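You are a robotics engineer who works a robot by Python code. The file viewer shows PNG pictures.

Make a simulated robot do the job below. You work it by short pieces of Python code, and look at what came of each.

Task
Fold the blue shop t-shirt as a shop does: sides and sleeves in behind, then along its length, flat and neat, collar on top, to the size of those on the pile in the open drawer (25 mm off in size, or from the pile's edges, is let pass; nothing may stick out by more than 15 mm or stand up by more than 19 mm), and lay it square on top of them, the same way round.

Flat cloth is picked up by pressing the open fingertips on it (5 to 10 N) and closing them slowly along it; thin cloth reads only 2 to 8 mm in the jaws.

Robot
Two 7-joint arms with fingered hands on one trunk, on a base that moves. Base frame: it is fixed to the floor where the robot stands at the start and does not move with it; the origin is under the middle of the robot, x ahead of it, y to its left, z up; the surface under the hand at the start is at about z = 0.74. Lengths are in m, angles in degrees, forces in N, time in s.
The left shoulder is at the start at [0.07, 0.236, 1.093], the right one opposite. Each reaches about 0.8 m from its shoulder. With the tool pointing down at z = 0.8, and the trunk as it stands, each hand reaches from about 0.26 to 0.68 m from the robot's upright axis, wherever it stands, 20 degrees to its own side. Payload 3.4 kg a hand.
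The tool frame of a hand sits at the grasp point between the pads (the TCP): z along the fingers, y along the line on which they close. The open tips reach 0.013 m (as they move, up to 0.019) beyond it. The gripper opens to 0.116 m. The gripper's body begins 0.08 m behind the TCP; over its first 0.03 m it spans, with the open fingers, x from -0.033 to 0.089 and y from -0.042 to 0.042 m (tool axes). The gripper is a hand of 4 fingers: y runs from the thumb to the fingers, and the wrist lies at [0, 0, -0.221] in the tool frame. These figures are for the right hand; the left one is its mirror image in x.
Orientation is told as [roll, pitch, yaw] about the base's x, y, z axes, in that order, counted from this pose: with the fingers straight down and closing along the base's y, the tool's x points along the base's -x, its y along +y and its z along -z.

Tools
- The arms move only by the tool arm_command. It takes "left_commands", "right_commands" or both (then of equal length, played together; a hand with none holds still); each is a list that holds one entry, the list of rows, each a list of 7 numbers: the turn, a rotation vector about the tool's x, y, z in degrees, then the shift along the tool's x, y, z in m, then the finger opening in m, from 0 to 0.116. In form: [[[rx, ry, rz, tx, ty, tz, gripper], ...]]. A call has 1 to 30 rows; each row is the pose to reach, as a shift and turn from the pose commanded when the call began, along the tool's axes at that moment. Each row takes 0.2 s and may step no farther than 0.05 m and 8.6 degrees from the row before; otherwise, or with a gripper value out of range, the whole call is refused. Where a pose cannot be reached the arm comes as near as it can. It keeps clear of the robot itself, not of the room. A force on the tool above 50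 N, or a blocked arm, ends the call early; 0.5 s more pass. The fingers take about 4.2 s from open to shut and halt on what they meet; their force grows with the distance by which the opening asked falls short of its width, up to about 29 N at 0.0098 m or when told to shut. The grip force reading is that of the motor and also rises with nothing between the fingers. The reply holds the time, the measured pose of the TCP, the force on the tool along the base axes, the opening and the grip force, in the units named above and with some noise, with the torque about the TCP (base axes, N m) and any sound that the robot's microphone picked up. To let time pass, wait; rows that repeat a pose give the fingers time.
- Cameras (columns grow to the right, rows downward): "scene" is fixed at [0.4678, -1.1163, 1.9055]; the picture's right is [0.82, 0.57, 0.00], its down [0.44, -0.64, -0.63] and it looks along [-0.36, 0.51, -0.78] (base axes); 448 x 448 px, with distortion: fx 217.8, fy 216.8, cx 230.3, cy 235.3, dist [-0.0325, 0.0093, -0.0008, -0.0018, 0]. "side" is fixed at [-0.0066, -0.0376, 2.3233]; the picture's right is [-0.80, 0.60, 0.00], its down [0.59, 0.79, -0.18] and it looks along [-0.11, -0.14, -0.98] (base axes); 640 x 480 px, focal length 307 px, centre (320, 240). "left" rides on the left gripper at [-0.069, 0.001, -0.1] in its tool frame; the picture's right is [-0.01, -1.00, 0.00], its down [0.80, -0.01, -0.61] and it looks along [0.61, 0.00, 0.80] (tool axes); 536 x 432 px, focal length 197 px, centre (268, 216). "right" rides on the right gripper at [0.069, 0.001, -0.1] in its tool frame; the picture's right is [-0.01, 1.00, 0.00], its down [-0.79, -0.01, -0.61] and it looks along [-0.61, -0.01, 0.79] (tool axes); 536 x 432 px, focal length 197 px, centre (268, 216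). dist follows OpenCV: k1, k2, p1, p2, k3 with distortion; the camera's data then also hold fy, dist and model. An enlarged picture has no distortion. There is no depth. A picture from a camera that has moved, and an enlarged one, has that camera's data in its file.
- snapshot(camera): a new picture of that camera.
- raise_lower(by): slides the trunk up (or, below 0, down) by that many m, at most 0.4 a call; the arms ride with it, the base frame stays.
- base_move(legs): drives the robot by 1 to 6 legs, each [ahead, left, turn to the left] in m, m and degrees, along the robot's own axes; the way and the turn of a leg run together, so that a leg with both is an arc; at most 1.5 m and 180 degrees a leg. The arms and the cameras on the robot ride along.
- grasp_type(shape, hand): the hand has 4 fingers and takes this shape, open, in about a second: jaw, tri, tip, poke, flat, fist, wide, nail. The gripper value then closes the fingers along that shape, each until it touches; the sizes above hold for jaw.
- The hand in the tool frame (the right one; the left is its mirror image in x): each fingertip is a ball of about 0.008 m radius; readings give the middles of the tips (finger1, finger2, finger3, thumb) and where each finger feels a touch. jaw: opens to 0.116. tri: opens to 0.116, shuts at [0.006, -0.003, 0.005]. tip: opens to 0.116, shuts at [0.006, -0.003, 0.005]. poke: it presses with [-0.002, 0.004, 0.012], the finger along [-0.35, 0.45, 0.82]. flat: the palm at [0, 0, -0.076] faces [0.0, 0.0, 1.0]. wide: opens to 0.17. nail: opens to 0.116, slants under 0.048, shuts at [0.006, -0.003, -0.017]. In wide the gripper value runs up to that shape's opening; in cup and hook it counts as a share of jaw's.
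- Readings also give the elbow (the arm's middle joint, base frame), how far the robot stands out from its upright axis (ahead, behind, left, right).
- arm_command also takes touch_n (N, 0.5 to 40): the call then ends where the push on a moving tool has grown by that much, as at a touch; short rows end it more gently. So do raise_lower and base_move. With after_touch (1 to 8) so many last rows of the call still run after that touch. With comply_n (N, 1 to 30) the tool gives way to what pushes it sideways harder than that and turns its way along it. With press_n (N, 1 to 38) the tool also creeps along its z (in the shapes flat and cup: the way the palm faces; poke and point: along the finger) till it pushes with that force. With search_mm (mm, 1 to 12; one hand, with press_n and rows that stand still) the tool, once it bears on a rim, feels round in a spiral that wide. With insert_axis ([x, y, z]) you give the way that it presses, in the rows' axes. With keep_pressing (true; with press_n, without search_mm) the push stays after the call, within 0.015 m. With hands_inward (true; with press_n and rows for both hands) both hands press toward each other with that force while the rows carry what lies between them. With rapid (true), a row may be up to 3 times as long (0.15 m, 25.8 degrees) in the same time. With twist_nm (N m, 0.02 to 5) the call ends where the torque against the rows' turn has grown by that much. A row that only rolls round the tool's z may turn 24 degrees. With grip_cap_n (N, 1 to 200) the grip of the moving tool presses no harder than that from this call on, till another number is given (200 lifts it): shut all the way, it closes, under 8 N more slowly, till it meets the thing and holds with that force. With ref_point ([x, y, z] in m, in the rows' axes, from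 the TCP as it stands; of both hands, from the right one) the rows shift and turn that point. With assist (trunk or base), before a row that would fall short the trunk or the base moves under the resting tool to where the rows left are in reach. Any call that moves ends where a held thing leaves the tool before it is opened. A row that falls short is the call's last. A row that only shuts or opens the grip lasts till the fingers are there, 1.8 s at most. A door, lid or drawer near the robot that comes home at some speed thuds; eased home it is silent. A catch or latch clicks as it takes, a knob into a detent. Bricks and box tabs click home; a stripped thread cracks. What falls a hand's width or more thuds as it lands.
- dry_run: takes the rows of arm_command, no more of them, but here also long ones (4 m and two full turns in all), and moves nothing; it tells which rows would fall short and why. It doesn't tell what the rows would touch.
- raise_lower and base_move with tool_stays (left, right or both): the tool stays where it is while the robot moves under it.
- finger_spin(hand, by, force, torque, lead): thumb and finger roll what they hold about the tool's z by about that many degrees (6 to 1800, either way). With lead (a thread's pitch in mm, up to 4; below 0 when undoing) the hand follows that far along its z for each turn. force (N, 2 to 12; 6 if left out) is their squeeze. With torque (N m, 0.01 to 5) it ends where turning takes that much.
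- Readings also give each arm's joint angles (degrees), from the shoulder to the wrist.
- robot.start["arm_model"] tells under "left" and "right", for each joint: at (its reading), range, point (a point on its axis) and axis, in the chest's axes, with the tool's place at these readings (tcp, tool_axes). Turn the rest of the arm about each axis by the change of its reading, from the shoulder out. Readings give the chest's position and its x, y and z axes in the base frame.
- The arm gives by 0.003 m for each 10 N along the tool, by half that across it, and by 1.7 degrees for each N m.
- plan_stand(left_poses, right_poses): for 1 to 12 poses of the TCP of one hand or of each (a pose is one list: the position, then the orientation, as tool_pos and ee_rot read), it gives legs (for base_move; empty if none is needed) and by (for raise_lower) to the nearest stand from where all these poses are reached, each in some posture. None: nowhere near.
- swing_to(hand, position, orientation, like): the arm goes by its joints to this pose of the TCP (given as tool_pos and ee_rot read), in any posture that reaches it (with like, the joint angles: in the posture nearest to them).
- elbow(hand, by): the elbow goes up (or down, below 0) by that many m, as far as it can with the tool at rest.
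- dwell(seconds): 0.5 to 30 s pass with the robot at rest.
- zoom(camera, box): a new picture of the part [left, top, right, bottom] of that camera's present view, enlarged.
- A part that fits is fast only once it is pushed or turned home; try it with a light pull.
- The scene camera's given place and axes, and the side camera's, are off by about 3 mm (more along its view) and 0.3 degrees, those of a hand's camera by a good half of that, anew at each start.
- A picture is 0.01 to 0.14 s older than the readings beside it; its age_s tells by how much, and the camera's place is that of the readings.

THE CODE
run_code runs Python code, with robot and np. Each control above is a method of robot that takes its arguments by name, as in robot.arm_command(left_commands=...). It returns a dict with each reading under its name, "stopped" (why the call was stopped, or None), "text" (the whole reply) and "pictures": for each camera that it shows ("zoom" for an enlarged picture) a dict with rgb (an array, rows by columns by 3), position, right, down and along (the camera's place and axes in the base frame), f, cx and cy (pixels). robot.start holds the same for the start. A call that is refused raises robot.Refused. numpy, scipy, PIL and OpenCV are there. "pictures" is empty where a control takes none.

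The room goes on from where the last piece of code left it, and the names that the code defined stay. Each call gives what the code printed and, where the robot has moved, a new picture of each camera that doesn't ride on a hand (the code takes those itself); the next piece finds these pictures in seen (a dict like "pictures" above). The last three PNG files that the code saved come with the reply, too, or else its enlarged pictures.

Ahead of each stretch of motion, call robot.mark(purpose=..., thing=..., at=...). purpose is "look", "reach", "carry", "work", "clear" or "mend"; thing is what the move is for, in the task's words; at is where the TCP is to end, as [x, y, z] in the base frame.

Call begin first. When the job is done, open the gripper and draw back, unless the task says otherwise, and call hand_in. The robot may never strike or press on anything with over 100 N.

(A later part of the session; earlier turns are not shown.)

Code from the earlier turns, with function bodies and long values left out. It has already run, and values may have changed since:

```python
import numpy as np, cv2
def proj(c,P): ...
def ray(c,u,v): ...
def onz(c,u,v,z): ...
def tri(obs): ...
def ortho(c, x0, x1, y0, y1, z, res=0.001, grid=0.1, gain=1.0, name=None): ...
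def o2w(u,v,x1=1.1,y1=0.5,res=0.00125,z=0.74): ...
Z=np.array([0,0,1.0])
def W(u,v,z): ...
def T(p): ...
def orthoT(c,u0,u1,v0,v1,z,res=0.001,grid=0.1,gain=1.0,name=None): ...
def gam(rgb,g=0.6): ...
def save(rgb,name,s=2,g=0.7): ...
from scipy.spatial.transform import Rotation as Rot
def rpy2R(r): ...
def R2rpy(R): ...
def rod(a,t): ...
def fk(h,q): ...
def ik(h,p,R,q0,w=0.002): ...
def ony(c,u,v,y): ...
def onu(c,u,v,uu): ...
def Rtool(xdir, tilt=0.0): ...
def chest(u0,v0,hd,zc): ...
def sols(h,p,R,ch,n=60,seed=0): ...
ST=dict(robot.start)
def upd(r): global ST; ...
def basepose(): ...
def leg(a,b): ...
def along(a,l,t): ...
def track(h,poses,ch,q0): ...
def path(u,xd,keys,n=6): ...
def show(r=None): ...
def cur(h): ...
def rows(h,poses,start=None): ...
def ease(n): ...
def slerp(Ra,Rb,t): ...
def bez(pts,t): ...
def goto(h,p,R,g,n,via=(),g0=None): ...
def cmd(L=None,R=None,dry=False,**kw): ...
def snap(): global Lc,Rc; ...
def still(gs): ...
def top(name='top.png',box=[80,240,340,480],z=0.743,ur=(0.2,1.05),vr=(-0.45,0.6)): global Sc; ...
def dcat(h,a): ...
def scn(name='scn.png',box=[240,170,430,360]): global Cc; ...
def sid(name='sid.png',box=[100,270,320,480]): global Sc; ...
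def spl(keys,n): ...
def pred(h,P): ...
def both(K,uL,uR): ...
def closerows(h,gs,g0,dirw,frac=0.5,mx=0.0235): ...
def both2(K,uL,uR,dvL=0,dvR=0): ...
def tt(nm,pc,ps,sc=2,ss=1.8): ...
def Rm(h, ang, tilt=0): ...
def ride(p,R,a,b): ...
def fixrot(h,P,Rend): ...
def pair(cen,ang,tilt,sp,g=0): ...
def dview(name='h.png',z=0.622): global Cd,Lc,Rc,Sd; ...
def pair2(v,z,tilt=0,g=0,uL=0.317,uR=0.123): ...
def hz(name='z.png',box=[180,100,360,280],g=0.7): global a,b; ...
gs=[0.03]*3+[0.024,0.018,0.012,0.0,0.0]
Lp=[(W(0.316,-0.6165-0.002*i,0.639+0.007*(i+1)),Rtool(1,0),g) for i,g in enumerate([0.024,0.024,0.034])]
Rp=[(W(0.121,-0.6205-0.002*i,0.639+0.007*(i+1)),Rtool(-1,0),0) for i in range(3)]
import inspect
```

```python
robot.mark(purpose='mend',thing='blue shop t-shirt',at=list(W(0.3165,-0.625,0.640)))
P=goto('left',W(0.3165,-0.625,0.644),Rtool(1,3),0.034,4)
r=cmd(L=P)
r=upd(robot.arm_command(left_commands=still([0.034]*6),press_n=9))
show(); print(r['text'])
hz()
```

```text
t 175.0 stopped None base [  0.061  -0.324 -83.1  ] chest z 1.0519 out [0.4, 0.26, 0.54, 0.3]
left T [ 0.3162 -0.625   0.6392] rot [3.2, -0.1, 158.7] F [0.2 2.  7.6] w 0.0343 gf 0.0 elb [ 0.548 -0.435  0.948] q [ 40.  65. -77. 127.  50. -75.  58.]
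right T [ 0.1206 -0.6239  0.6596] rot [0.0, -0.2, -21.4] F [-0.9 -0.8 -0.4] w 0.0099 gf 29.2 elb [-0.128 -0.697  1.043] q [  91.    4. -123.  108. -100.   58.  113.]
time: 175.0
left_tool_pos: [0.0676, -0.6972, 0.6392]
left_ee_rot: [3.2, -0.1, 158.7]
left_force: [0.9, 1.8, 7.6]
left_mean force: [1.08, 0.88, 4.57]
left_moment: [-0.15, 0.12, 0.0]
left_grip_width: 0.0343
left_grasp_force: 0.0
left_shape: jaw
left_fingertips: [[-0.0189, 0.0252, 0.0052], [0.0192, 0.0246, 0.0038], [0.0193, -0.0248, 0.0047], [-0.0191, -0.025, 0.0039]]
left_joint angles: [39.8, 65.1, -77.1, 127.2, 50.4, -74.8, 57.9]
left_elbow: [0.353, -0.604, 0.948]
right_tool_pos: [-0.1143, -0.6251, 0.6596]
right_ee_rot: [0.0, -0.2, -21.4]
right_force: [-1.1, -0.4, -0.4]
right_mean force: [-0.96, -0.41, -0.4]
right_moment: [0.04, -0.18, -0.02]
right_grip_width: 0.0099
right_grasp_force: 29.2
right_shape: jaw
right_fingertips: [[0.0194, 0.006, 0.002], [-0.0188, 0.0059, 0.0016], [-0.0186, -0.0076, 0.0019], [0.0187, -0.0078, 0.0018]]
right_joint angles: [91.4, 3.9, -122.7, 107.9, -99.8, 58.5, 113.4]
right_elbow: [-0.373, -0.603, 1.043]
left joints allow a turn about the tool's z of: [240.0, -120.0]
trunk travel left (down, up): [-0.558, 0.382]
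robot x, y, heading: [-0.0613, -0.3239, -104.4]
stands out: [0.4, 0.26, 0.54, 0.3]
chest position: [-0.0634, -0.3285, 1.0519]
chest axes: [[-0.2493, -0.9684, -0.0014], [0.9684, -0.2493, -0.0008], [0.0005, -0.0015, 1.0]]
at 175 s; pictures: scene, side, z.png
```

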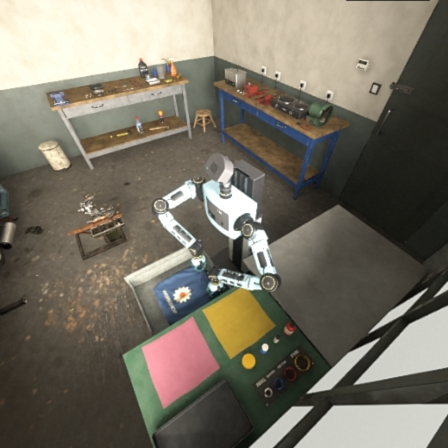

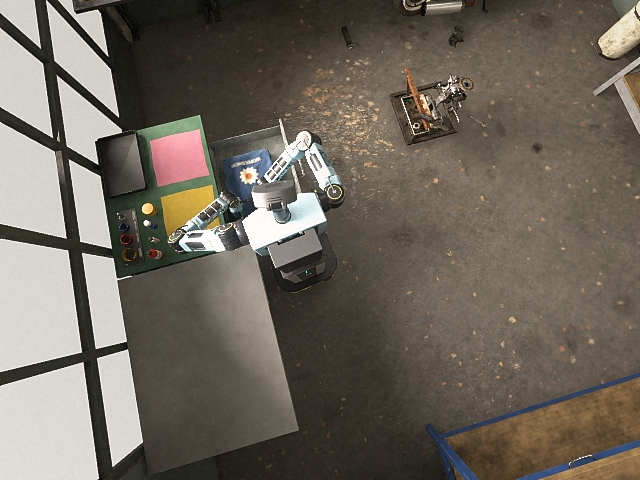

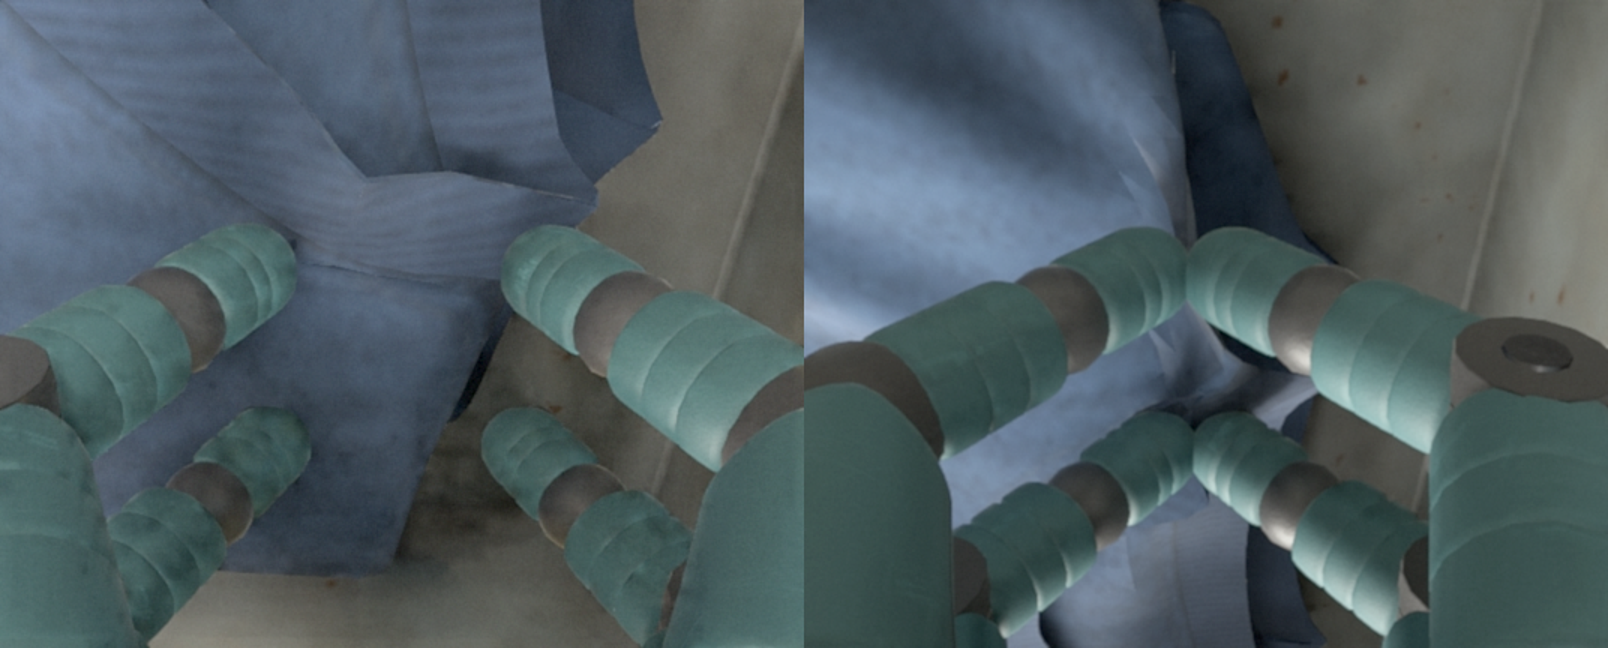

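```python
r=upd(robot.arm_command(left_commands=still([0.034,0.034,0.029,0.024,0.019,0.014,0.009,0.004,0,0,0]),press_n=9))
show(); print(r['left_fingertips'])
hz()
```

```text
t 178.5 stopped None base [  0.061  -0.324 -83.1  ] chest z 1.0519 out [0.4, 0.26, 0.54, 0.3]
left T [ 0.3161 -0.6249  0.6327] rot [2.7, -0.2, 158.6] F [1.  2.6 8. ] w 0.0073 gf 29.5 elb [ 0.546 -0.435  0.945] q [ 39.  64. -77. 126.  50. -74.  57.]
right T [ 0.1205 -0.6238  0.6597] rot [0.0, -0.2, -21.4] F [-0.8 -0.4  0.4] w 0.0099 gf 29.4 elb [-0.128 -0.697  1.043] q [  91.    4. -123.  108. -100.   58.  113.]
[[-0.0185, 0.0012, 0.0006], [0.0186, 0.0042, 0.0021], [0.019, -0.0046, 0.0025], [-0.0193, -0.0074, 0.002]]
at 179 s; pictures: scene, side, z.png
```

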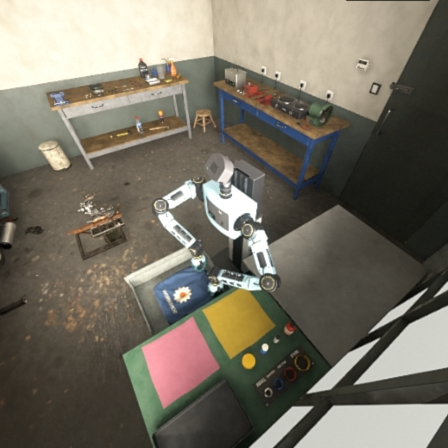

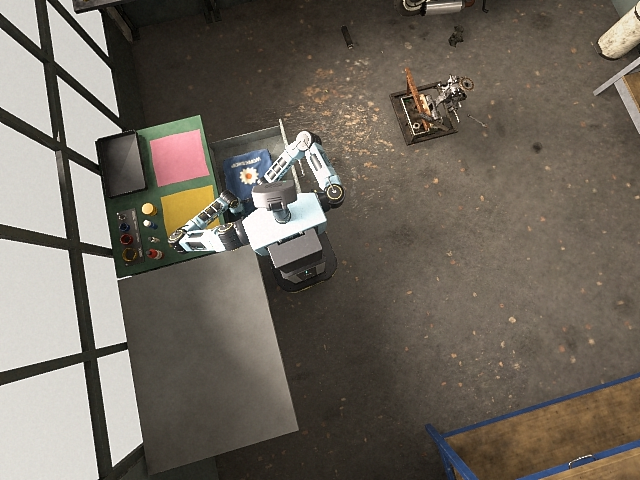

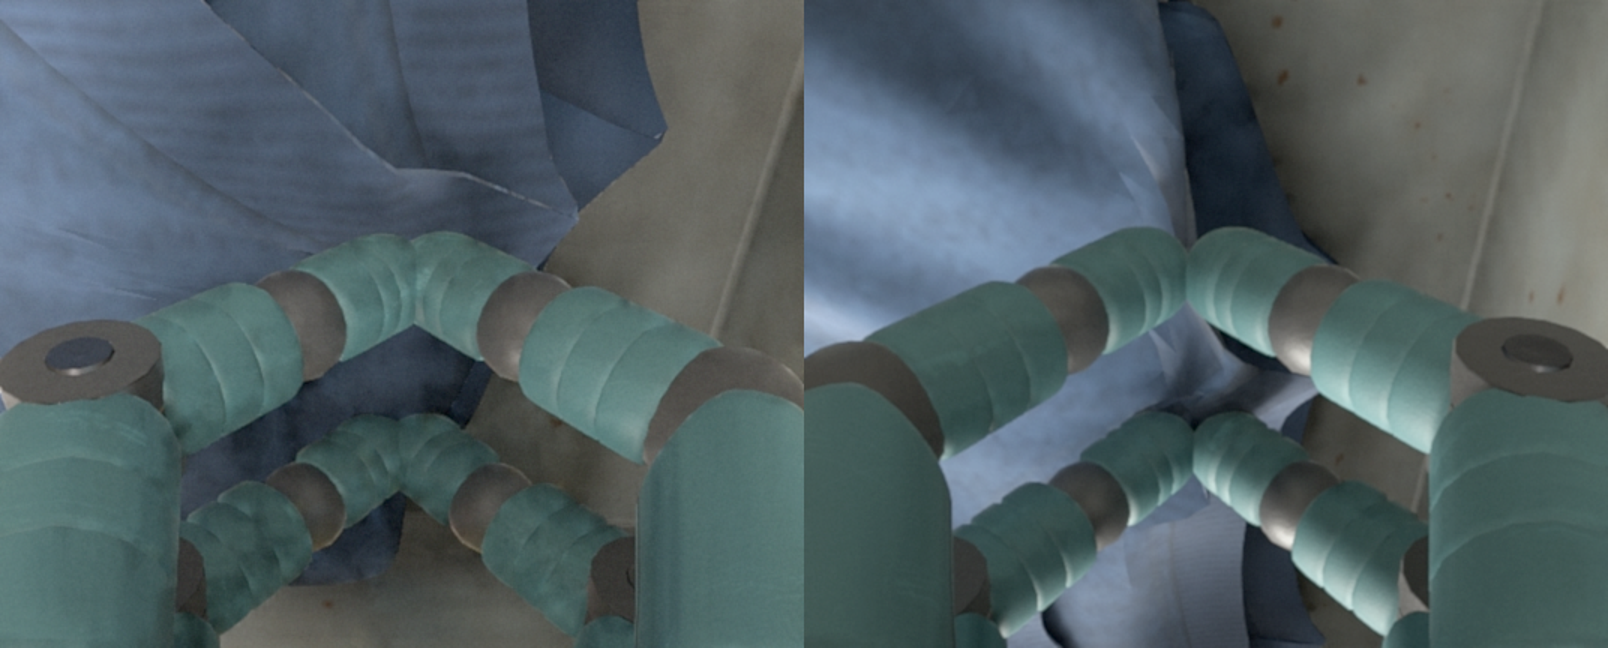

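```python
P=goto('left',W(0.3165,-0.628,0.662),Rtool(1,0),0.0,5)
r=cmd(L=P)
show(); print(r['left_fingertips'])
hz(); dview()
```

```text
t 179.8 stopped stopped in row 5 (left hand): the held thing left the tool; the commanded pose is now the measured one base [  0.061  -0.324 -83.1  ] chest z 1.0519 out [0.4, 0.26, 0.54, 0.3]
left T [ 0.3165 -0.6282  0.6543] rot [0.5, 0.0, 158.8] F [ 0.3 -0.2 -0.2] w 0.0 gf 18.6 elb [ 0.548 -0.441  0.95 ] q [ 42.  64. -75. 127.  56. -79.  56.]
right T [ 0.1207 -0.6242  0.6596] rot [0.0, -0.2, -21.4] F [-0.2 -0.2  0.6] w 0.0099 gf 28.6 elb [-0.128 -0.697  1.043] q [  92.    4. -123.  108. -100.   58.  114.]
[[-0.0195, 0.0061, 0.0059], [0.0186, 0.007, 0.0054], [0.0188, -0.007, 0.0067], [-0.0189, -0.0075, 0.0052]]
at 180 s; pictures: scene, side, z.png, h.png
```

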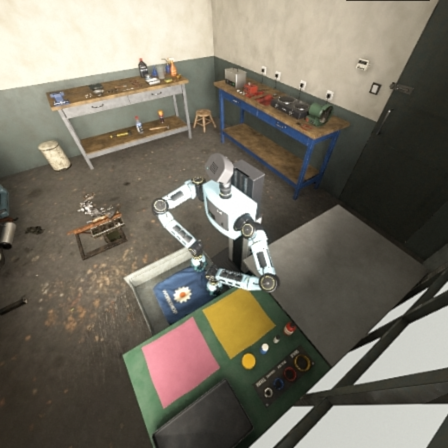

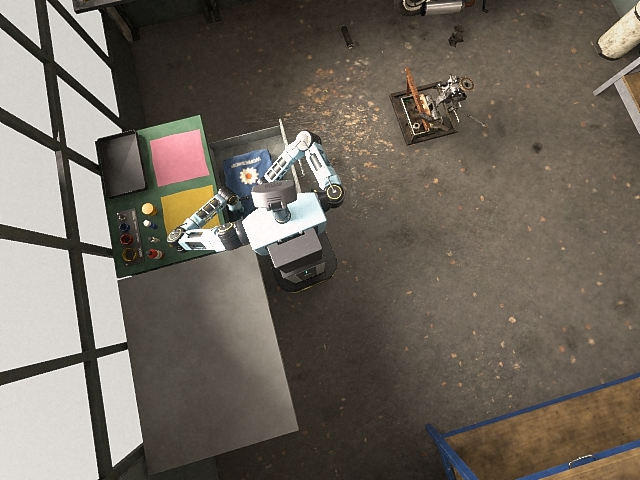

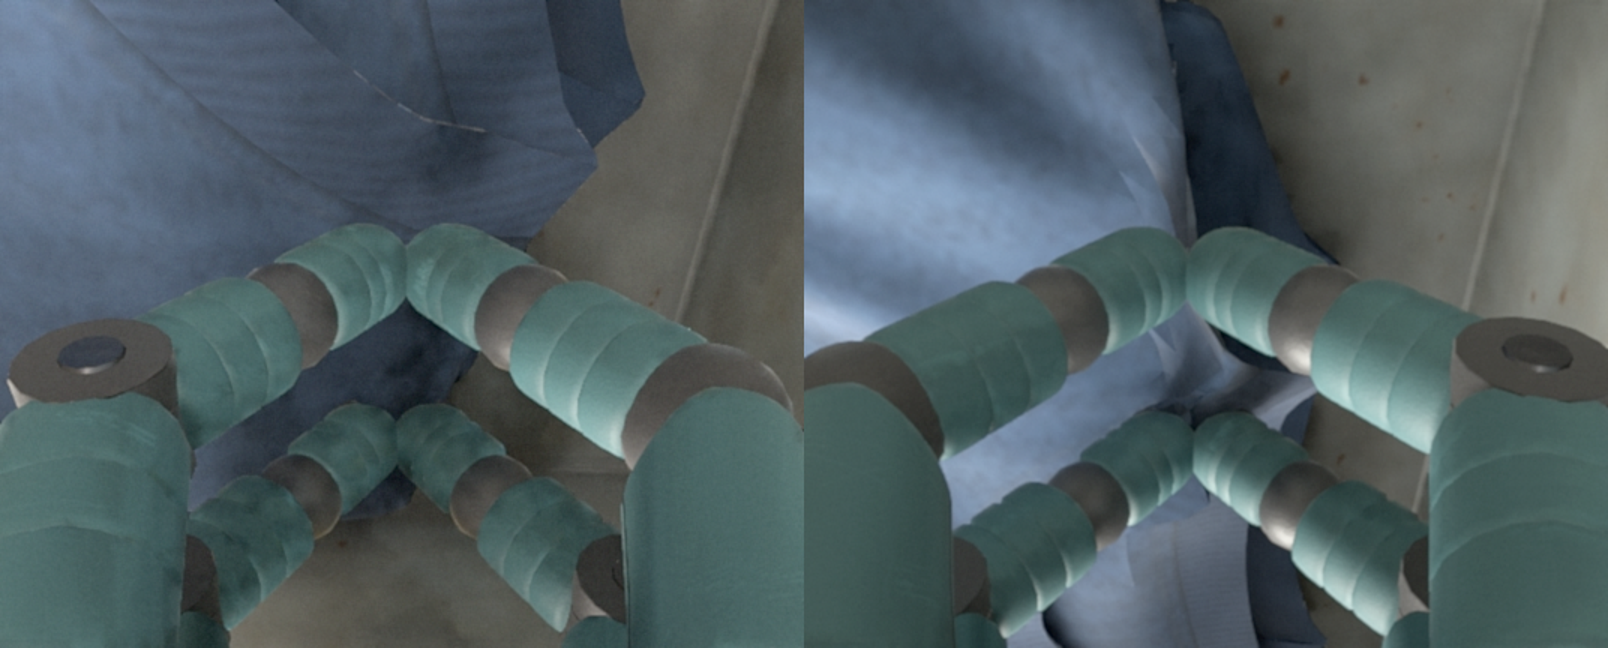

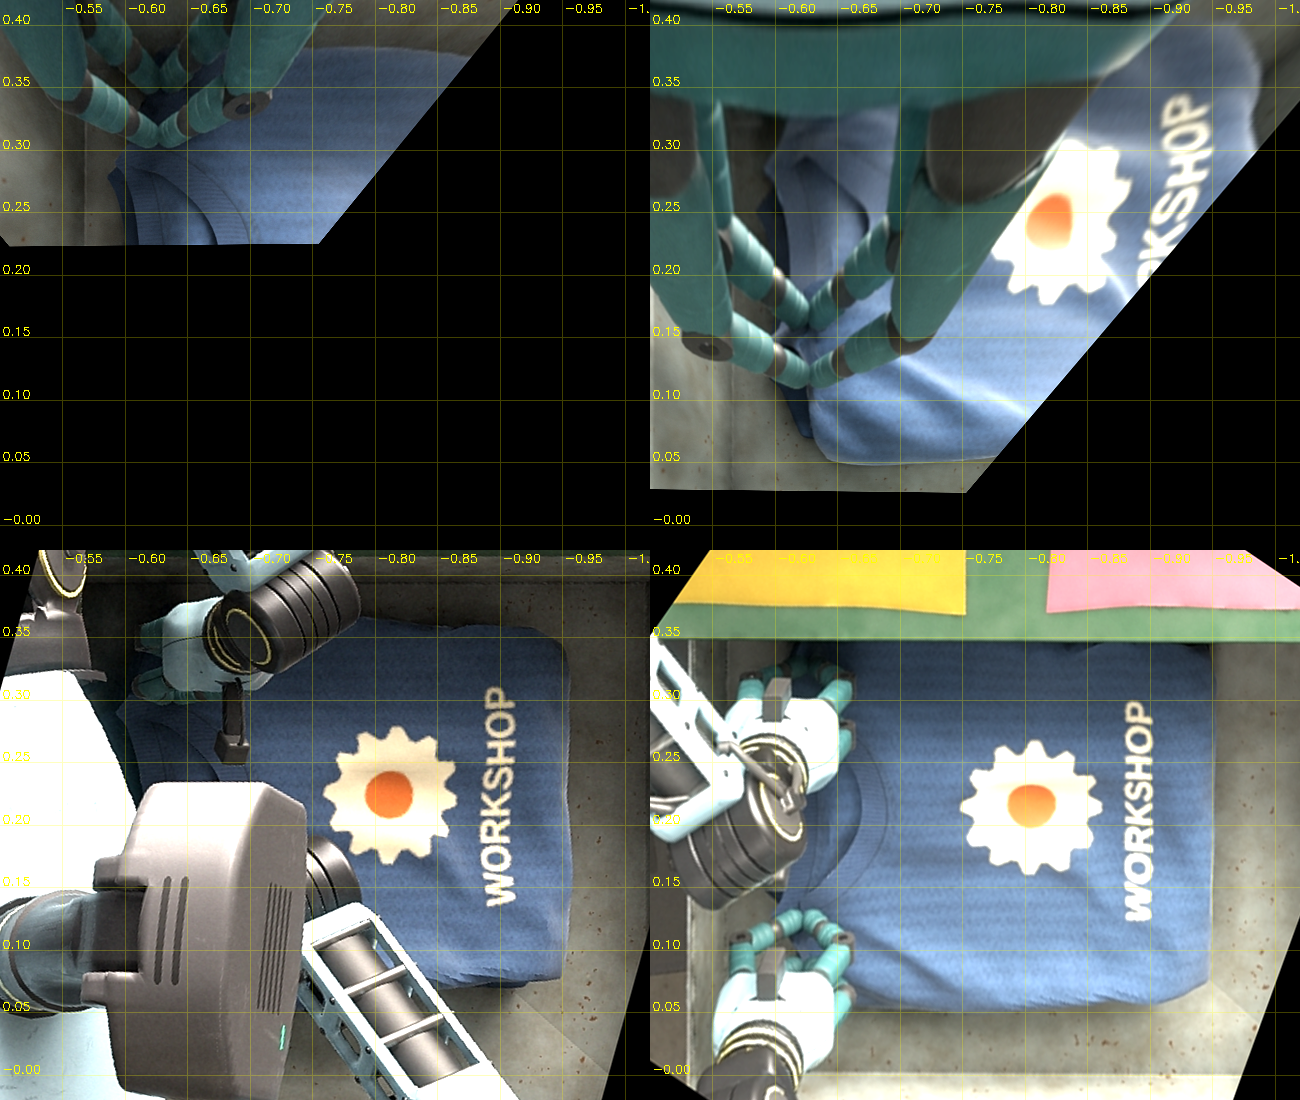

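```python
zl=robot.zoom(camera='left',box=[190,60,370,240])['pictures']['zoom']
print(zl['rgb'].shape, T(zl['position']))
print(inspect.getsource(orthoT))
im=orthoT(zl,0.23,0.36,-0.70,-0.57,0.630,res=0.00013,grid=0.01,gain=1.7,name='o.png')
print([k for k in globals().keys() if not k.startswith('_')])
```

```text
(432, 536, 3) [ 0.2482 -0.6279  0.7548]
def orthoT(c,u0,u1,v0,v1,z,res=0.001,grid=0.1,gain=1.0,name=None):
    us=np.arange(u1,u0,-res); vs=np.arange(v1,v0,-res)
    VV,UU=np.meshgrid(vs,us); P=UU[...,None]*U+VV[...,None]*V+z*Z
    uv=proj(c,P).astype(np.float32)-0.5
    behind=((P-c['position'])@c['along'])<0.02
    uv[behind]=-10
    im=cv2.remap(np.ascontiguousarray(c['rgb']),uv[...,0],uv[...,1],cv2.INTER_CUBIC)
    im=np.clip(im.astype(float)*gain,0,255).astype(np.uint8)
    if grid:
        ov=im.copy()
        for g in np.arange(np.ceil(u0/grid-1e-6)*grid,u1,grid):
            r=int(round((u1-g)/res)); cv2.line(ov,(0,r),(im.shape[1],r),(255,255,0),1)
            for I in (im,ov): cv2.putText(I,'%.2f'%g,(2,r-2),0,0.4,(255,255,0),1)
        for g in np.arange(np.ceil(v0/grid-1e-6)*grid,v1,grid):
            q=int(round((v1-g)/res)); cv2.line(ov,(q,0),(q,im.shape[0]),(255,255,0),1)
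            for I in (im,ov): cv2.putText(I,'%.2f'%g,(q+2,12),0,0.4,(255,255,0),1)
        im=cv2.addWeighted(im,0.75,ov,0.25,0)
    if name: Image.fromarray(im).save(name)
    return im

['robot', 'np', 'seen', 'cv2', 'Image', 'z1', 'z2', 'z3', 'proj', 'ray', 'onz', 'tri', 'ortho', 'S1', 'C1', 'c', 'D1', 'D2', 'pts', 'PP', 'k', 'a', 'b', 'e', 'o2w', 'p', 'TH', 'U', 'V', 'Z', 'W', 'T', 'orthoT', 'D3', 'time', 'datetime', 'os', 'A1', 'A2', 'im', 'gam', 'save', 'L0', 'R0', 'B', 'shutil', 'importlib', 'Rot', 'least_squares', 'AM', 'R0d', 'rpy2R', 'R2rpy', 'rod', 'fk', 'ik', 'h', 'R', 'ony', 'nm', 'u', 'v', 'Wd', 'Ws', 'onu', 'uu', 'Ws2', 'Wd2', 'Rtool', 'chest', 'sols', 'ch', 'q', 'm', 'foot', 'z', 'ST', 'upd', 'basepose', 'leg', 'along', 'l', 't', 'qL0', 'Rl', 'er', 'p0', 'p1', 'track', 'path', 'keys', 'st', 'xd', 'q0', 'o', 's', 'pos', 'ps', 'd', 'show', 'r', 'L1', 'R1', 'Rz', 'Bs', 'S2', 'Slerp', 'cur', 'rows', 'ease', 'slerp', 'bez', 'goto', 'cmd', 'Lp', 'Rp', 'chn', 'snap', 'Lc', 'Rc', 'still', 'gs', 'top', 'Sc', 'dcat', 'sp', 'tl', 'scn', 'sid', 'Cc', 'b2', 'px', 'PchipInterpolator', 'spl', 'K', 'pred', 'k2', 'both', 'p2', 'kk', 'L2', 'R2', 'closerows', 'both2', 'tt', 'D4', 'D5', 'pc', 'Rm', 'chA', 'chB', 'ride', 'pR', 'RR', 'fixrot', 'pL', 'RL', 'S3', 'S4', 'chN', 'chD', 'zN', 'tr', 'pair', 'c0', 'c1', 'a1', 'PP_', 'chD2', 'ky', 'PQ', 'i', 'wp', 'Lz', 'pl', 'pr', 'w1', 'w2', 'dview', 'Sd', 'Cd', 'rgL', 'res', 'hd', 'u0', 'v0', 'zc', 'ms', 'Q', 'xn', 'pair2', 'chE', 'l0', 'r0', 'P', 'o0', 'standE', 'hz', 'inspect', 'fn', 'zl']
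at 180 s; pictures: o.png
```

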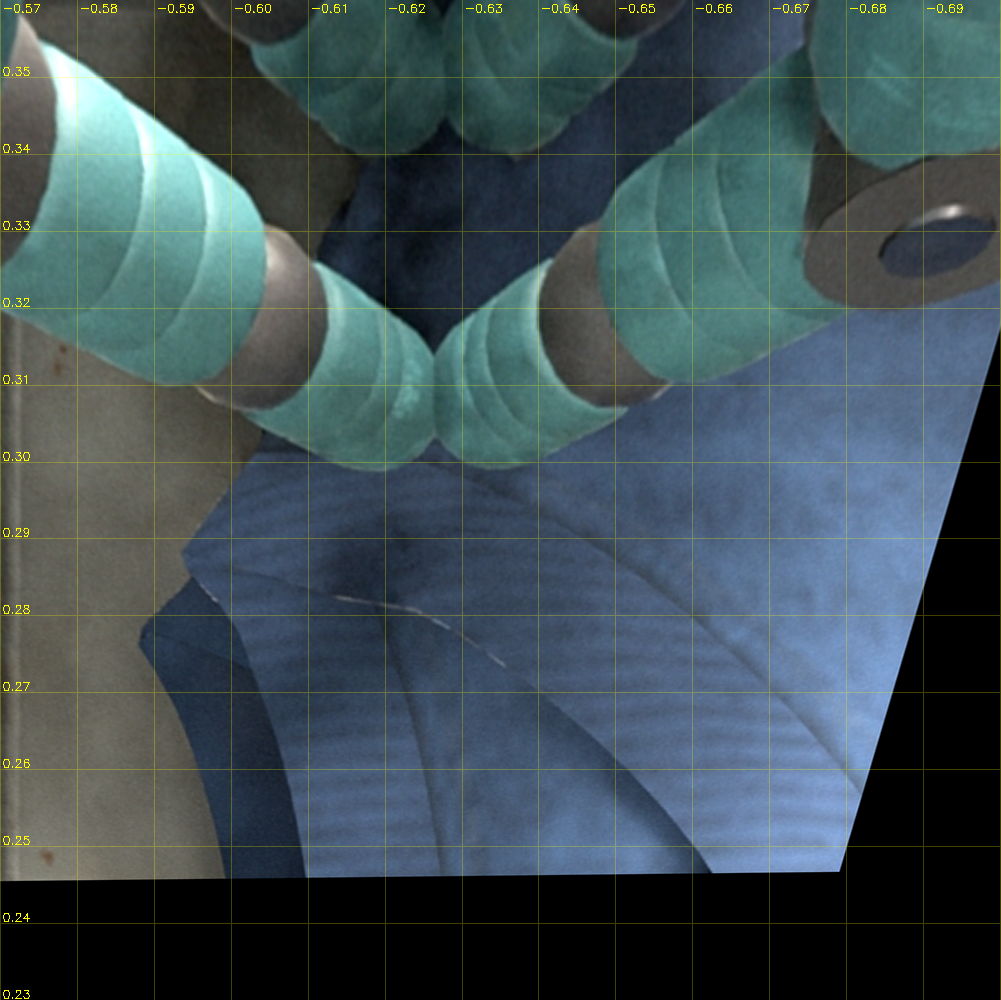

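```python
import linecache
def yawR(R,deg): return Rot.from_rotvec(Z*np.radians(deg)).as_matrix()@R
RLy=yawR(Rtool(1,2),-20)
tgt=W(0.3055,-0.642,0.644)
robot.mark(purpose='mend',thing='blue shop t-shirt',at=list(tgt))
P=goto('left',tgt,RLy,0.04,9,via=[W(0.309,-0.636,0.664),W(0.3055,-0.642,0.658)],g0=0.0)
P=[(p,R,min(0.04,0.0058*(i+1))) for i,(p,R,g) in enumerate(P)]
pred('left',P)
r=cmd(L=P); show()
r=upd(robot.arm_command(left_commands=still([0.04]*6),press_n=6))
show(); print(r['left_fingertips'])
zA=robot.zoom(camera='left',box=[178,90,358,270])['pictures']['zoom']
save(zA['rgb'],'z.png',2,0.7)
```

```text
left elbow u max 0.547 err 0.0 last q [ 44.  61. -78. 123.  54. -77.  37.] [ 0.541 -0.454  0.941]
t 182.0 stopped None base [  0.061  -0.324 -83.1  ] chest z 1.0519 out [0.41, 0.26, 0.53, 0.3]
left T [ 0.3056 -0.6418  0.6446] rot [1.9, 0.0, 138.7] F [0.3 0.  0.3] w 0.0393 gf 0.1 elb [ 0.54  -0.453  0.943] q [ 43.  61. -77. 124.  54. -77.  37.]
right T [ 0.1207 -0.6241  0.6595] rot [0.0, -0.2, -21.4] F [-0.4 -0.4  0.3] w 0.0099 gf 29.2 elb [-0.128 -0.697  1.043] q [  91.    4. -123.  108. -100.   58.  114.]
t 183.6 stopped None base [  0.061  -0.324 -83.1  ] chest z 1.0519 out [0.41, 0.26, 0.53, 0.3]
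left T [ 0.3054 -0.6421  0.6407] rot [2.0, 0.0, 138.8] F [1.4 0.5 3.4] w 0.0396 gf 0.1 elb [ 0.539 -0.452  0.941] q [ 43.  61. -78. 124.  54. -77.  37.]
right T [ 0.1207 -0.6241  0.6595] rot [0.0, -0.2, -21.4] F [-0.5 -0.5  0.5] w 0.0099 gf 29.2 elb [-0.128 -0.697  1.043] q [  91.    4. -123.  108. -100.   58.  114.]
[[-0.0189, 0.0278, 0.0043], [0.0189, 0.0268, 0.0037], [0.0191, -0.028, 0.0054], [-0.0183, -0.0285, 0.0052]]
at 184 s; pictures: scene, side, z.png
```

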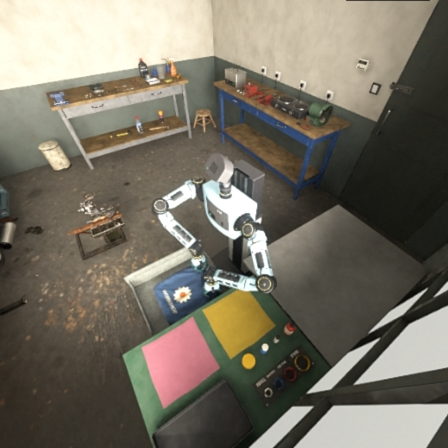

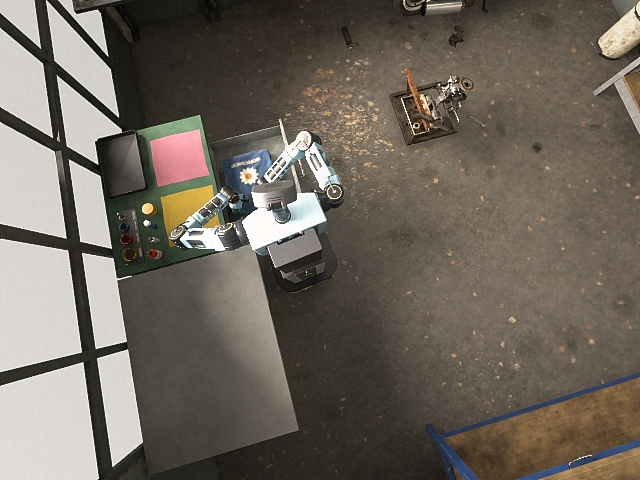

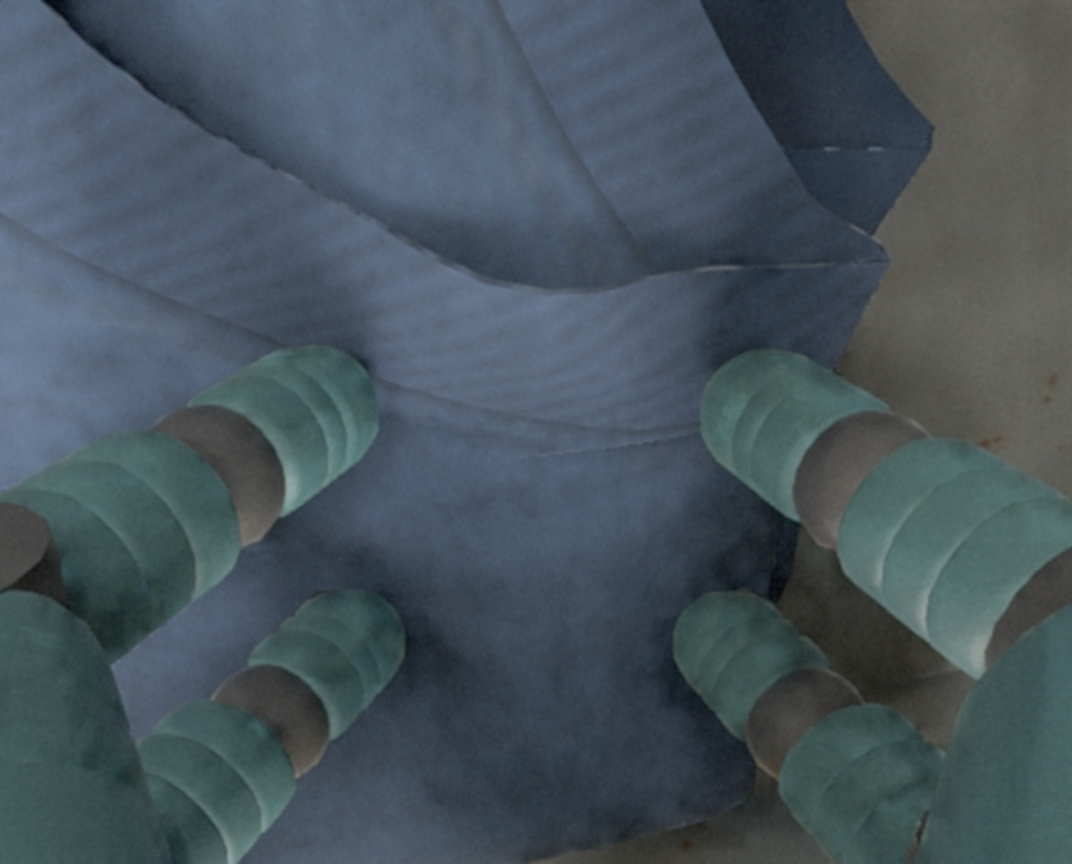

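```python
gs=[0.04]*6+[0.037,0.034,0.031,0.028,0.025,0.022,0.019]
r=upd(robot.arm_command(left_commands=still(gs),press_n=7))
show(); print(r['left_fingertips'])
zB=robot.zoom(camera='left',box=[178,90,358,270])['pictures']['zoom']
save(zB['rgb'],'z.png',2,0.7)
```

```text
t 187.9 stopped None base [  0.061  -0.324 -83.1  ] chest z 1.0519 out [0.4, 0.26, 0.53, 0.3]
left T [ 0.3048 -0.6427  0.6388] rot [2.1, 0.1, 138.7] F [-0.5  0.4  7.7] w 0.0132 gf 0.8 elb [ 0.539 -0.453  0.94 ] q [ 43.  61. -78. 123.  53. -76.  37.]
right T [ 0.1204 -0.6239  0.6596] rot [0.0, -0.2, -21.4] F [-0.3 -0.2  0.3] w 0.0099 gf 29.1 elb [-0.128 -0.697  1.043] q [  91.    4. -123.  108. -100.   58.  113.]
[[-0.0189, 0.0097, 0.0028], [0.0192, 0.0134, 0.0028], [0.0183, -0.0126, 0.0038], [-0.019, -0.0136, 0.0041]]
at 188 s; pictures: scene, side, z.png
```

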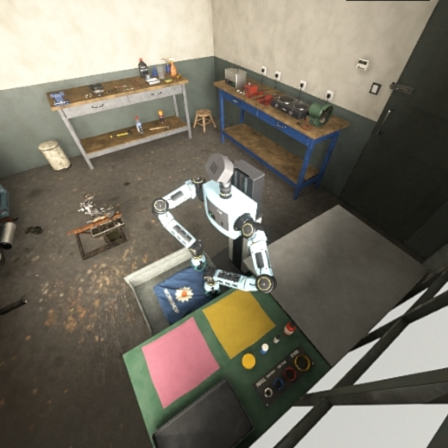

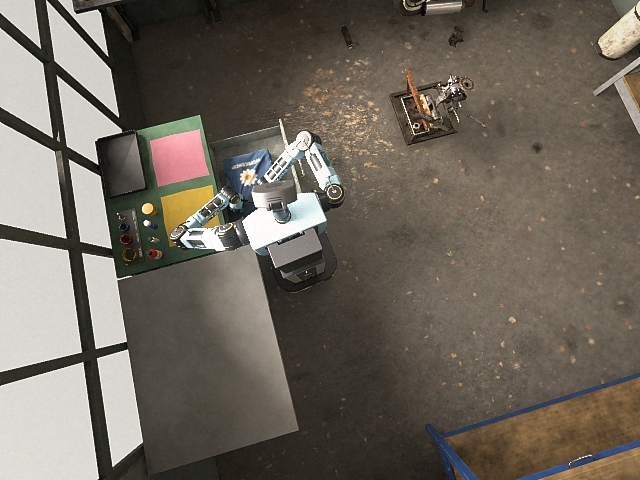

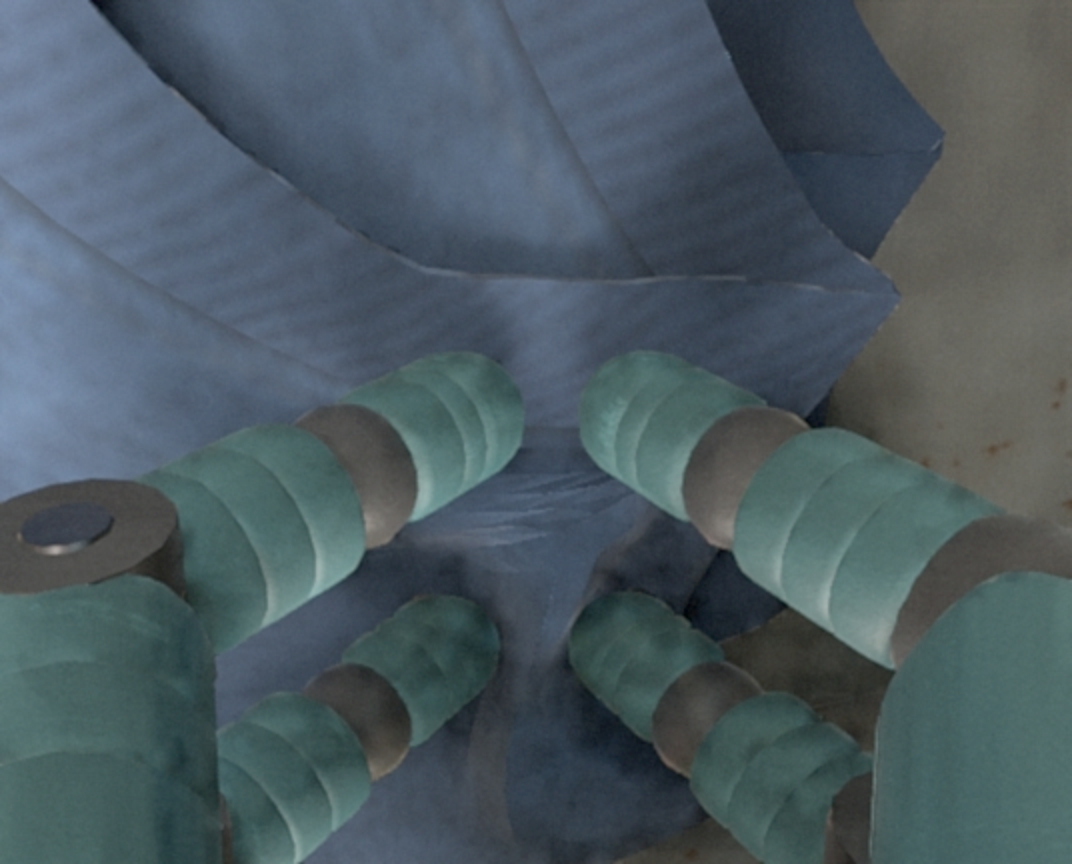

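```python
r=upd(robot.arm_command(left_commands=still([0.009,0.004,0,0]),press_n=6))
show(); print(r['left_fingertips'])
hz(); dview()
```

```text
t 189.1 stopped None base [  0.061  -0.324 -83.1  ] chest z 1.0519 out [0.4, 0.26, 0.53, 0.3]
left T [ 0.3042 -0.6434  0.6388] rot [2.1, 0.2, 138.7] F [ 0.1 -2.1  6.2] w 0.0089 gf 29.0 elb [ 0.538 -0.453  0.94 ] q [ 43.  61. -78. 123.  53. -76.  37.]
right T [ 0.1206 -0.6241  0.6596] rot [0.0, -0.2, -21.4] F [-0.2 -0.5  0.2] w 0.0099 gf 29.2 elb [-0.128 -0.697  1.043] q [  91.    4. -123.  108. -100.   58.  114.]
[[-0.0187, 0.0034, 0.0005], [0.0188, 0.0108, 0.003], [0.0189, -0.0073, 0.0016], [-0.0195, -0.0058, 0.0018]]
at 189 s; pictures: scene, side, z.png, h.png
```

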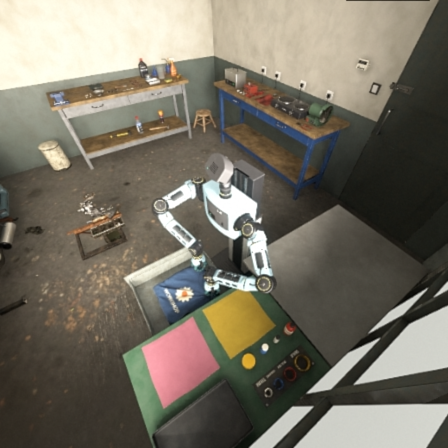

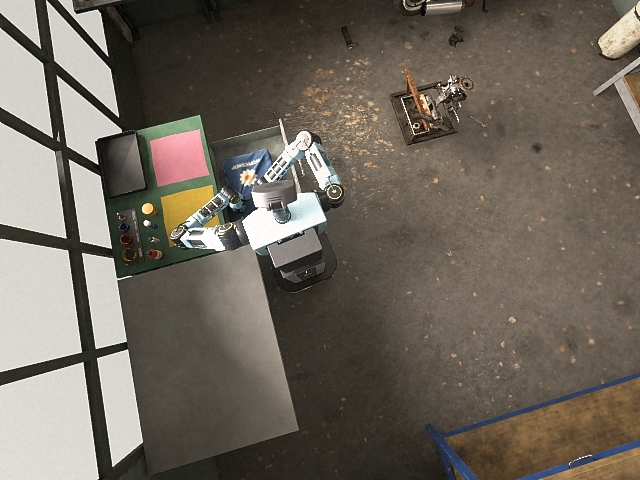

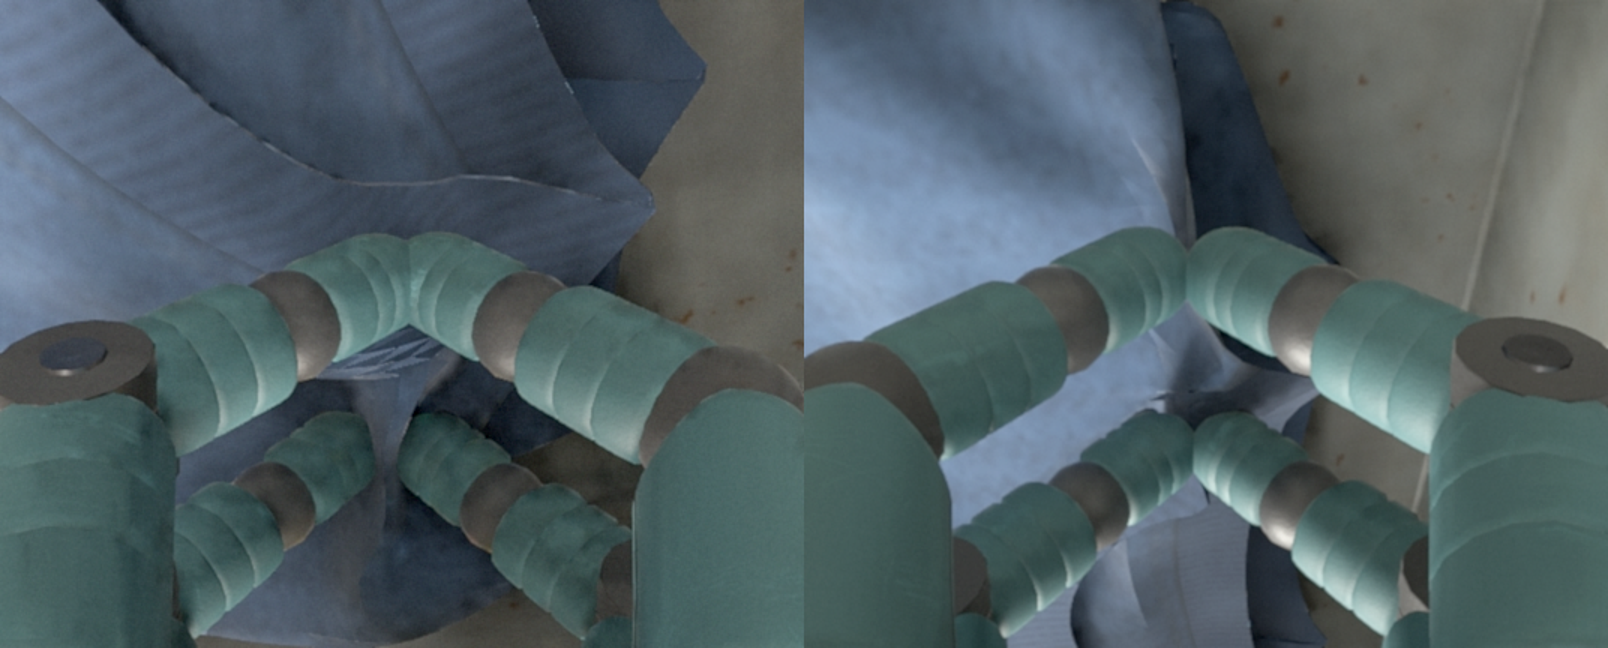

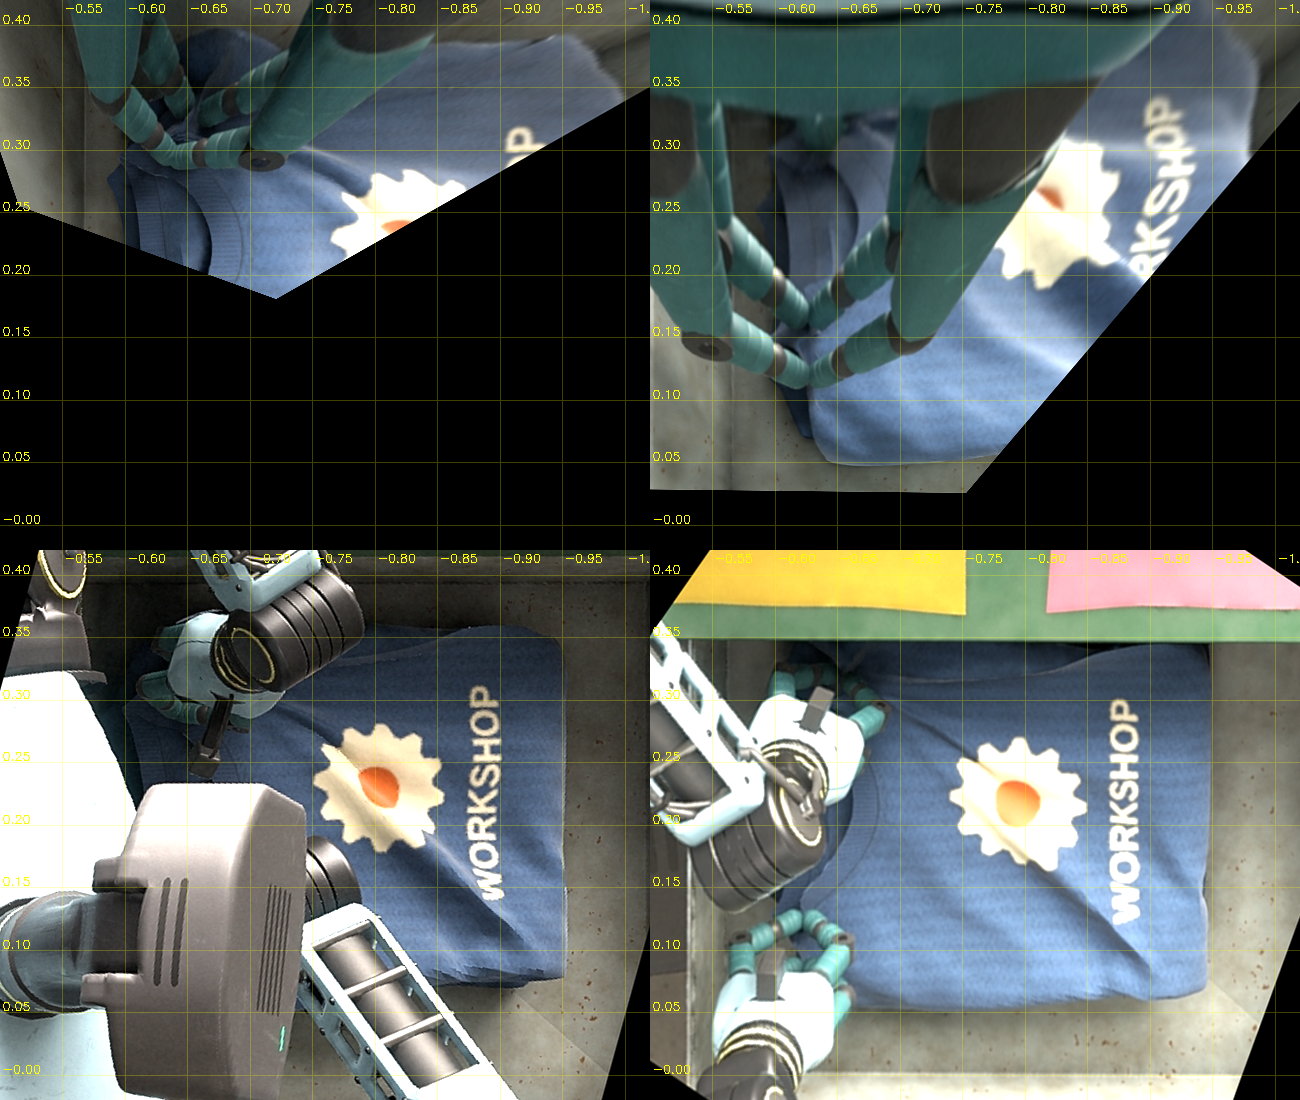

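```python
robot.mark(purpose='mend',thing='blue shop t-shirt',at=list(W(0.304,-0.678,0.685)))
PL=goto('left',W(0.304,-0.678,0.682),yawR(Rtool(1,0),-10),0.0,7,via=[W(0.304,-0.648,0.662)])
PR=goto('right',W(0.1205,-0.655,0.690),Rtool(-1,0),0.0,7)
r=cmd(PL,PR)
show(); print(r['left_fingertips'],r['right_fingertips'])
hz(box=[160,80,400,320]); dview()
```

```text
t 191.0 stopped None base [  0.061  -0.324 -83.1  ] chest z 1.0519 out [0.43, 0.26, 0.52, 0.31]
left T [ 0.305  -0.6766  0.6799] rot [0.0, -0.1, 148.6] F [-0.5  0.1 -0.5] w 0.0089 gf 29.4 elb [ 0.531 -0.476  0.943] q [ 48.  57. -72. 120.  62. -85.  43.]
right T [ 0.1206 -0.6547  0.6901] rot [0.0, -0.2, -21.4] F [-0.2 -0.4  0. ] w 0.0099 gf 28.9 elb [-0.144 -0.699  1.06 ] q [  95.    7. -119.  107.  -94.   61.  106.]
[[-0.0187, 0.0034, 0.0005], [0.0188, 0.0108, 0.003], [0.0196, -0.0065, 0.003], [-0.0195, -0.0058, 0.0018]] [[0.0194, 0.006, 0.002], [-0.0188, 0.0059, 0.0016], [-0.0186, -0.0076, 0.0019], [0.0187, -0.0078, 0.0018]]
at 192 s; pictures: scene, side, z.png, h.png
```

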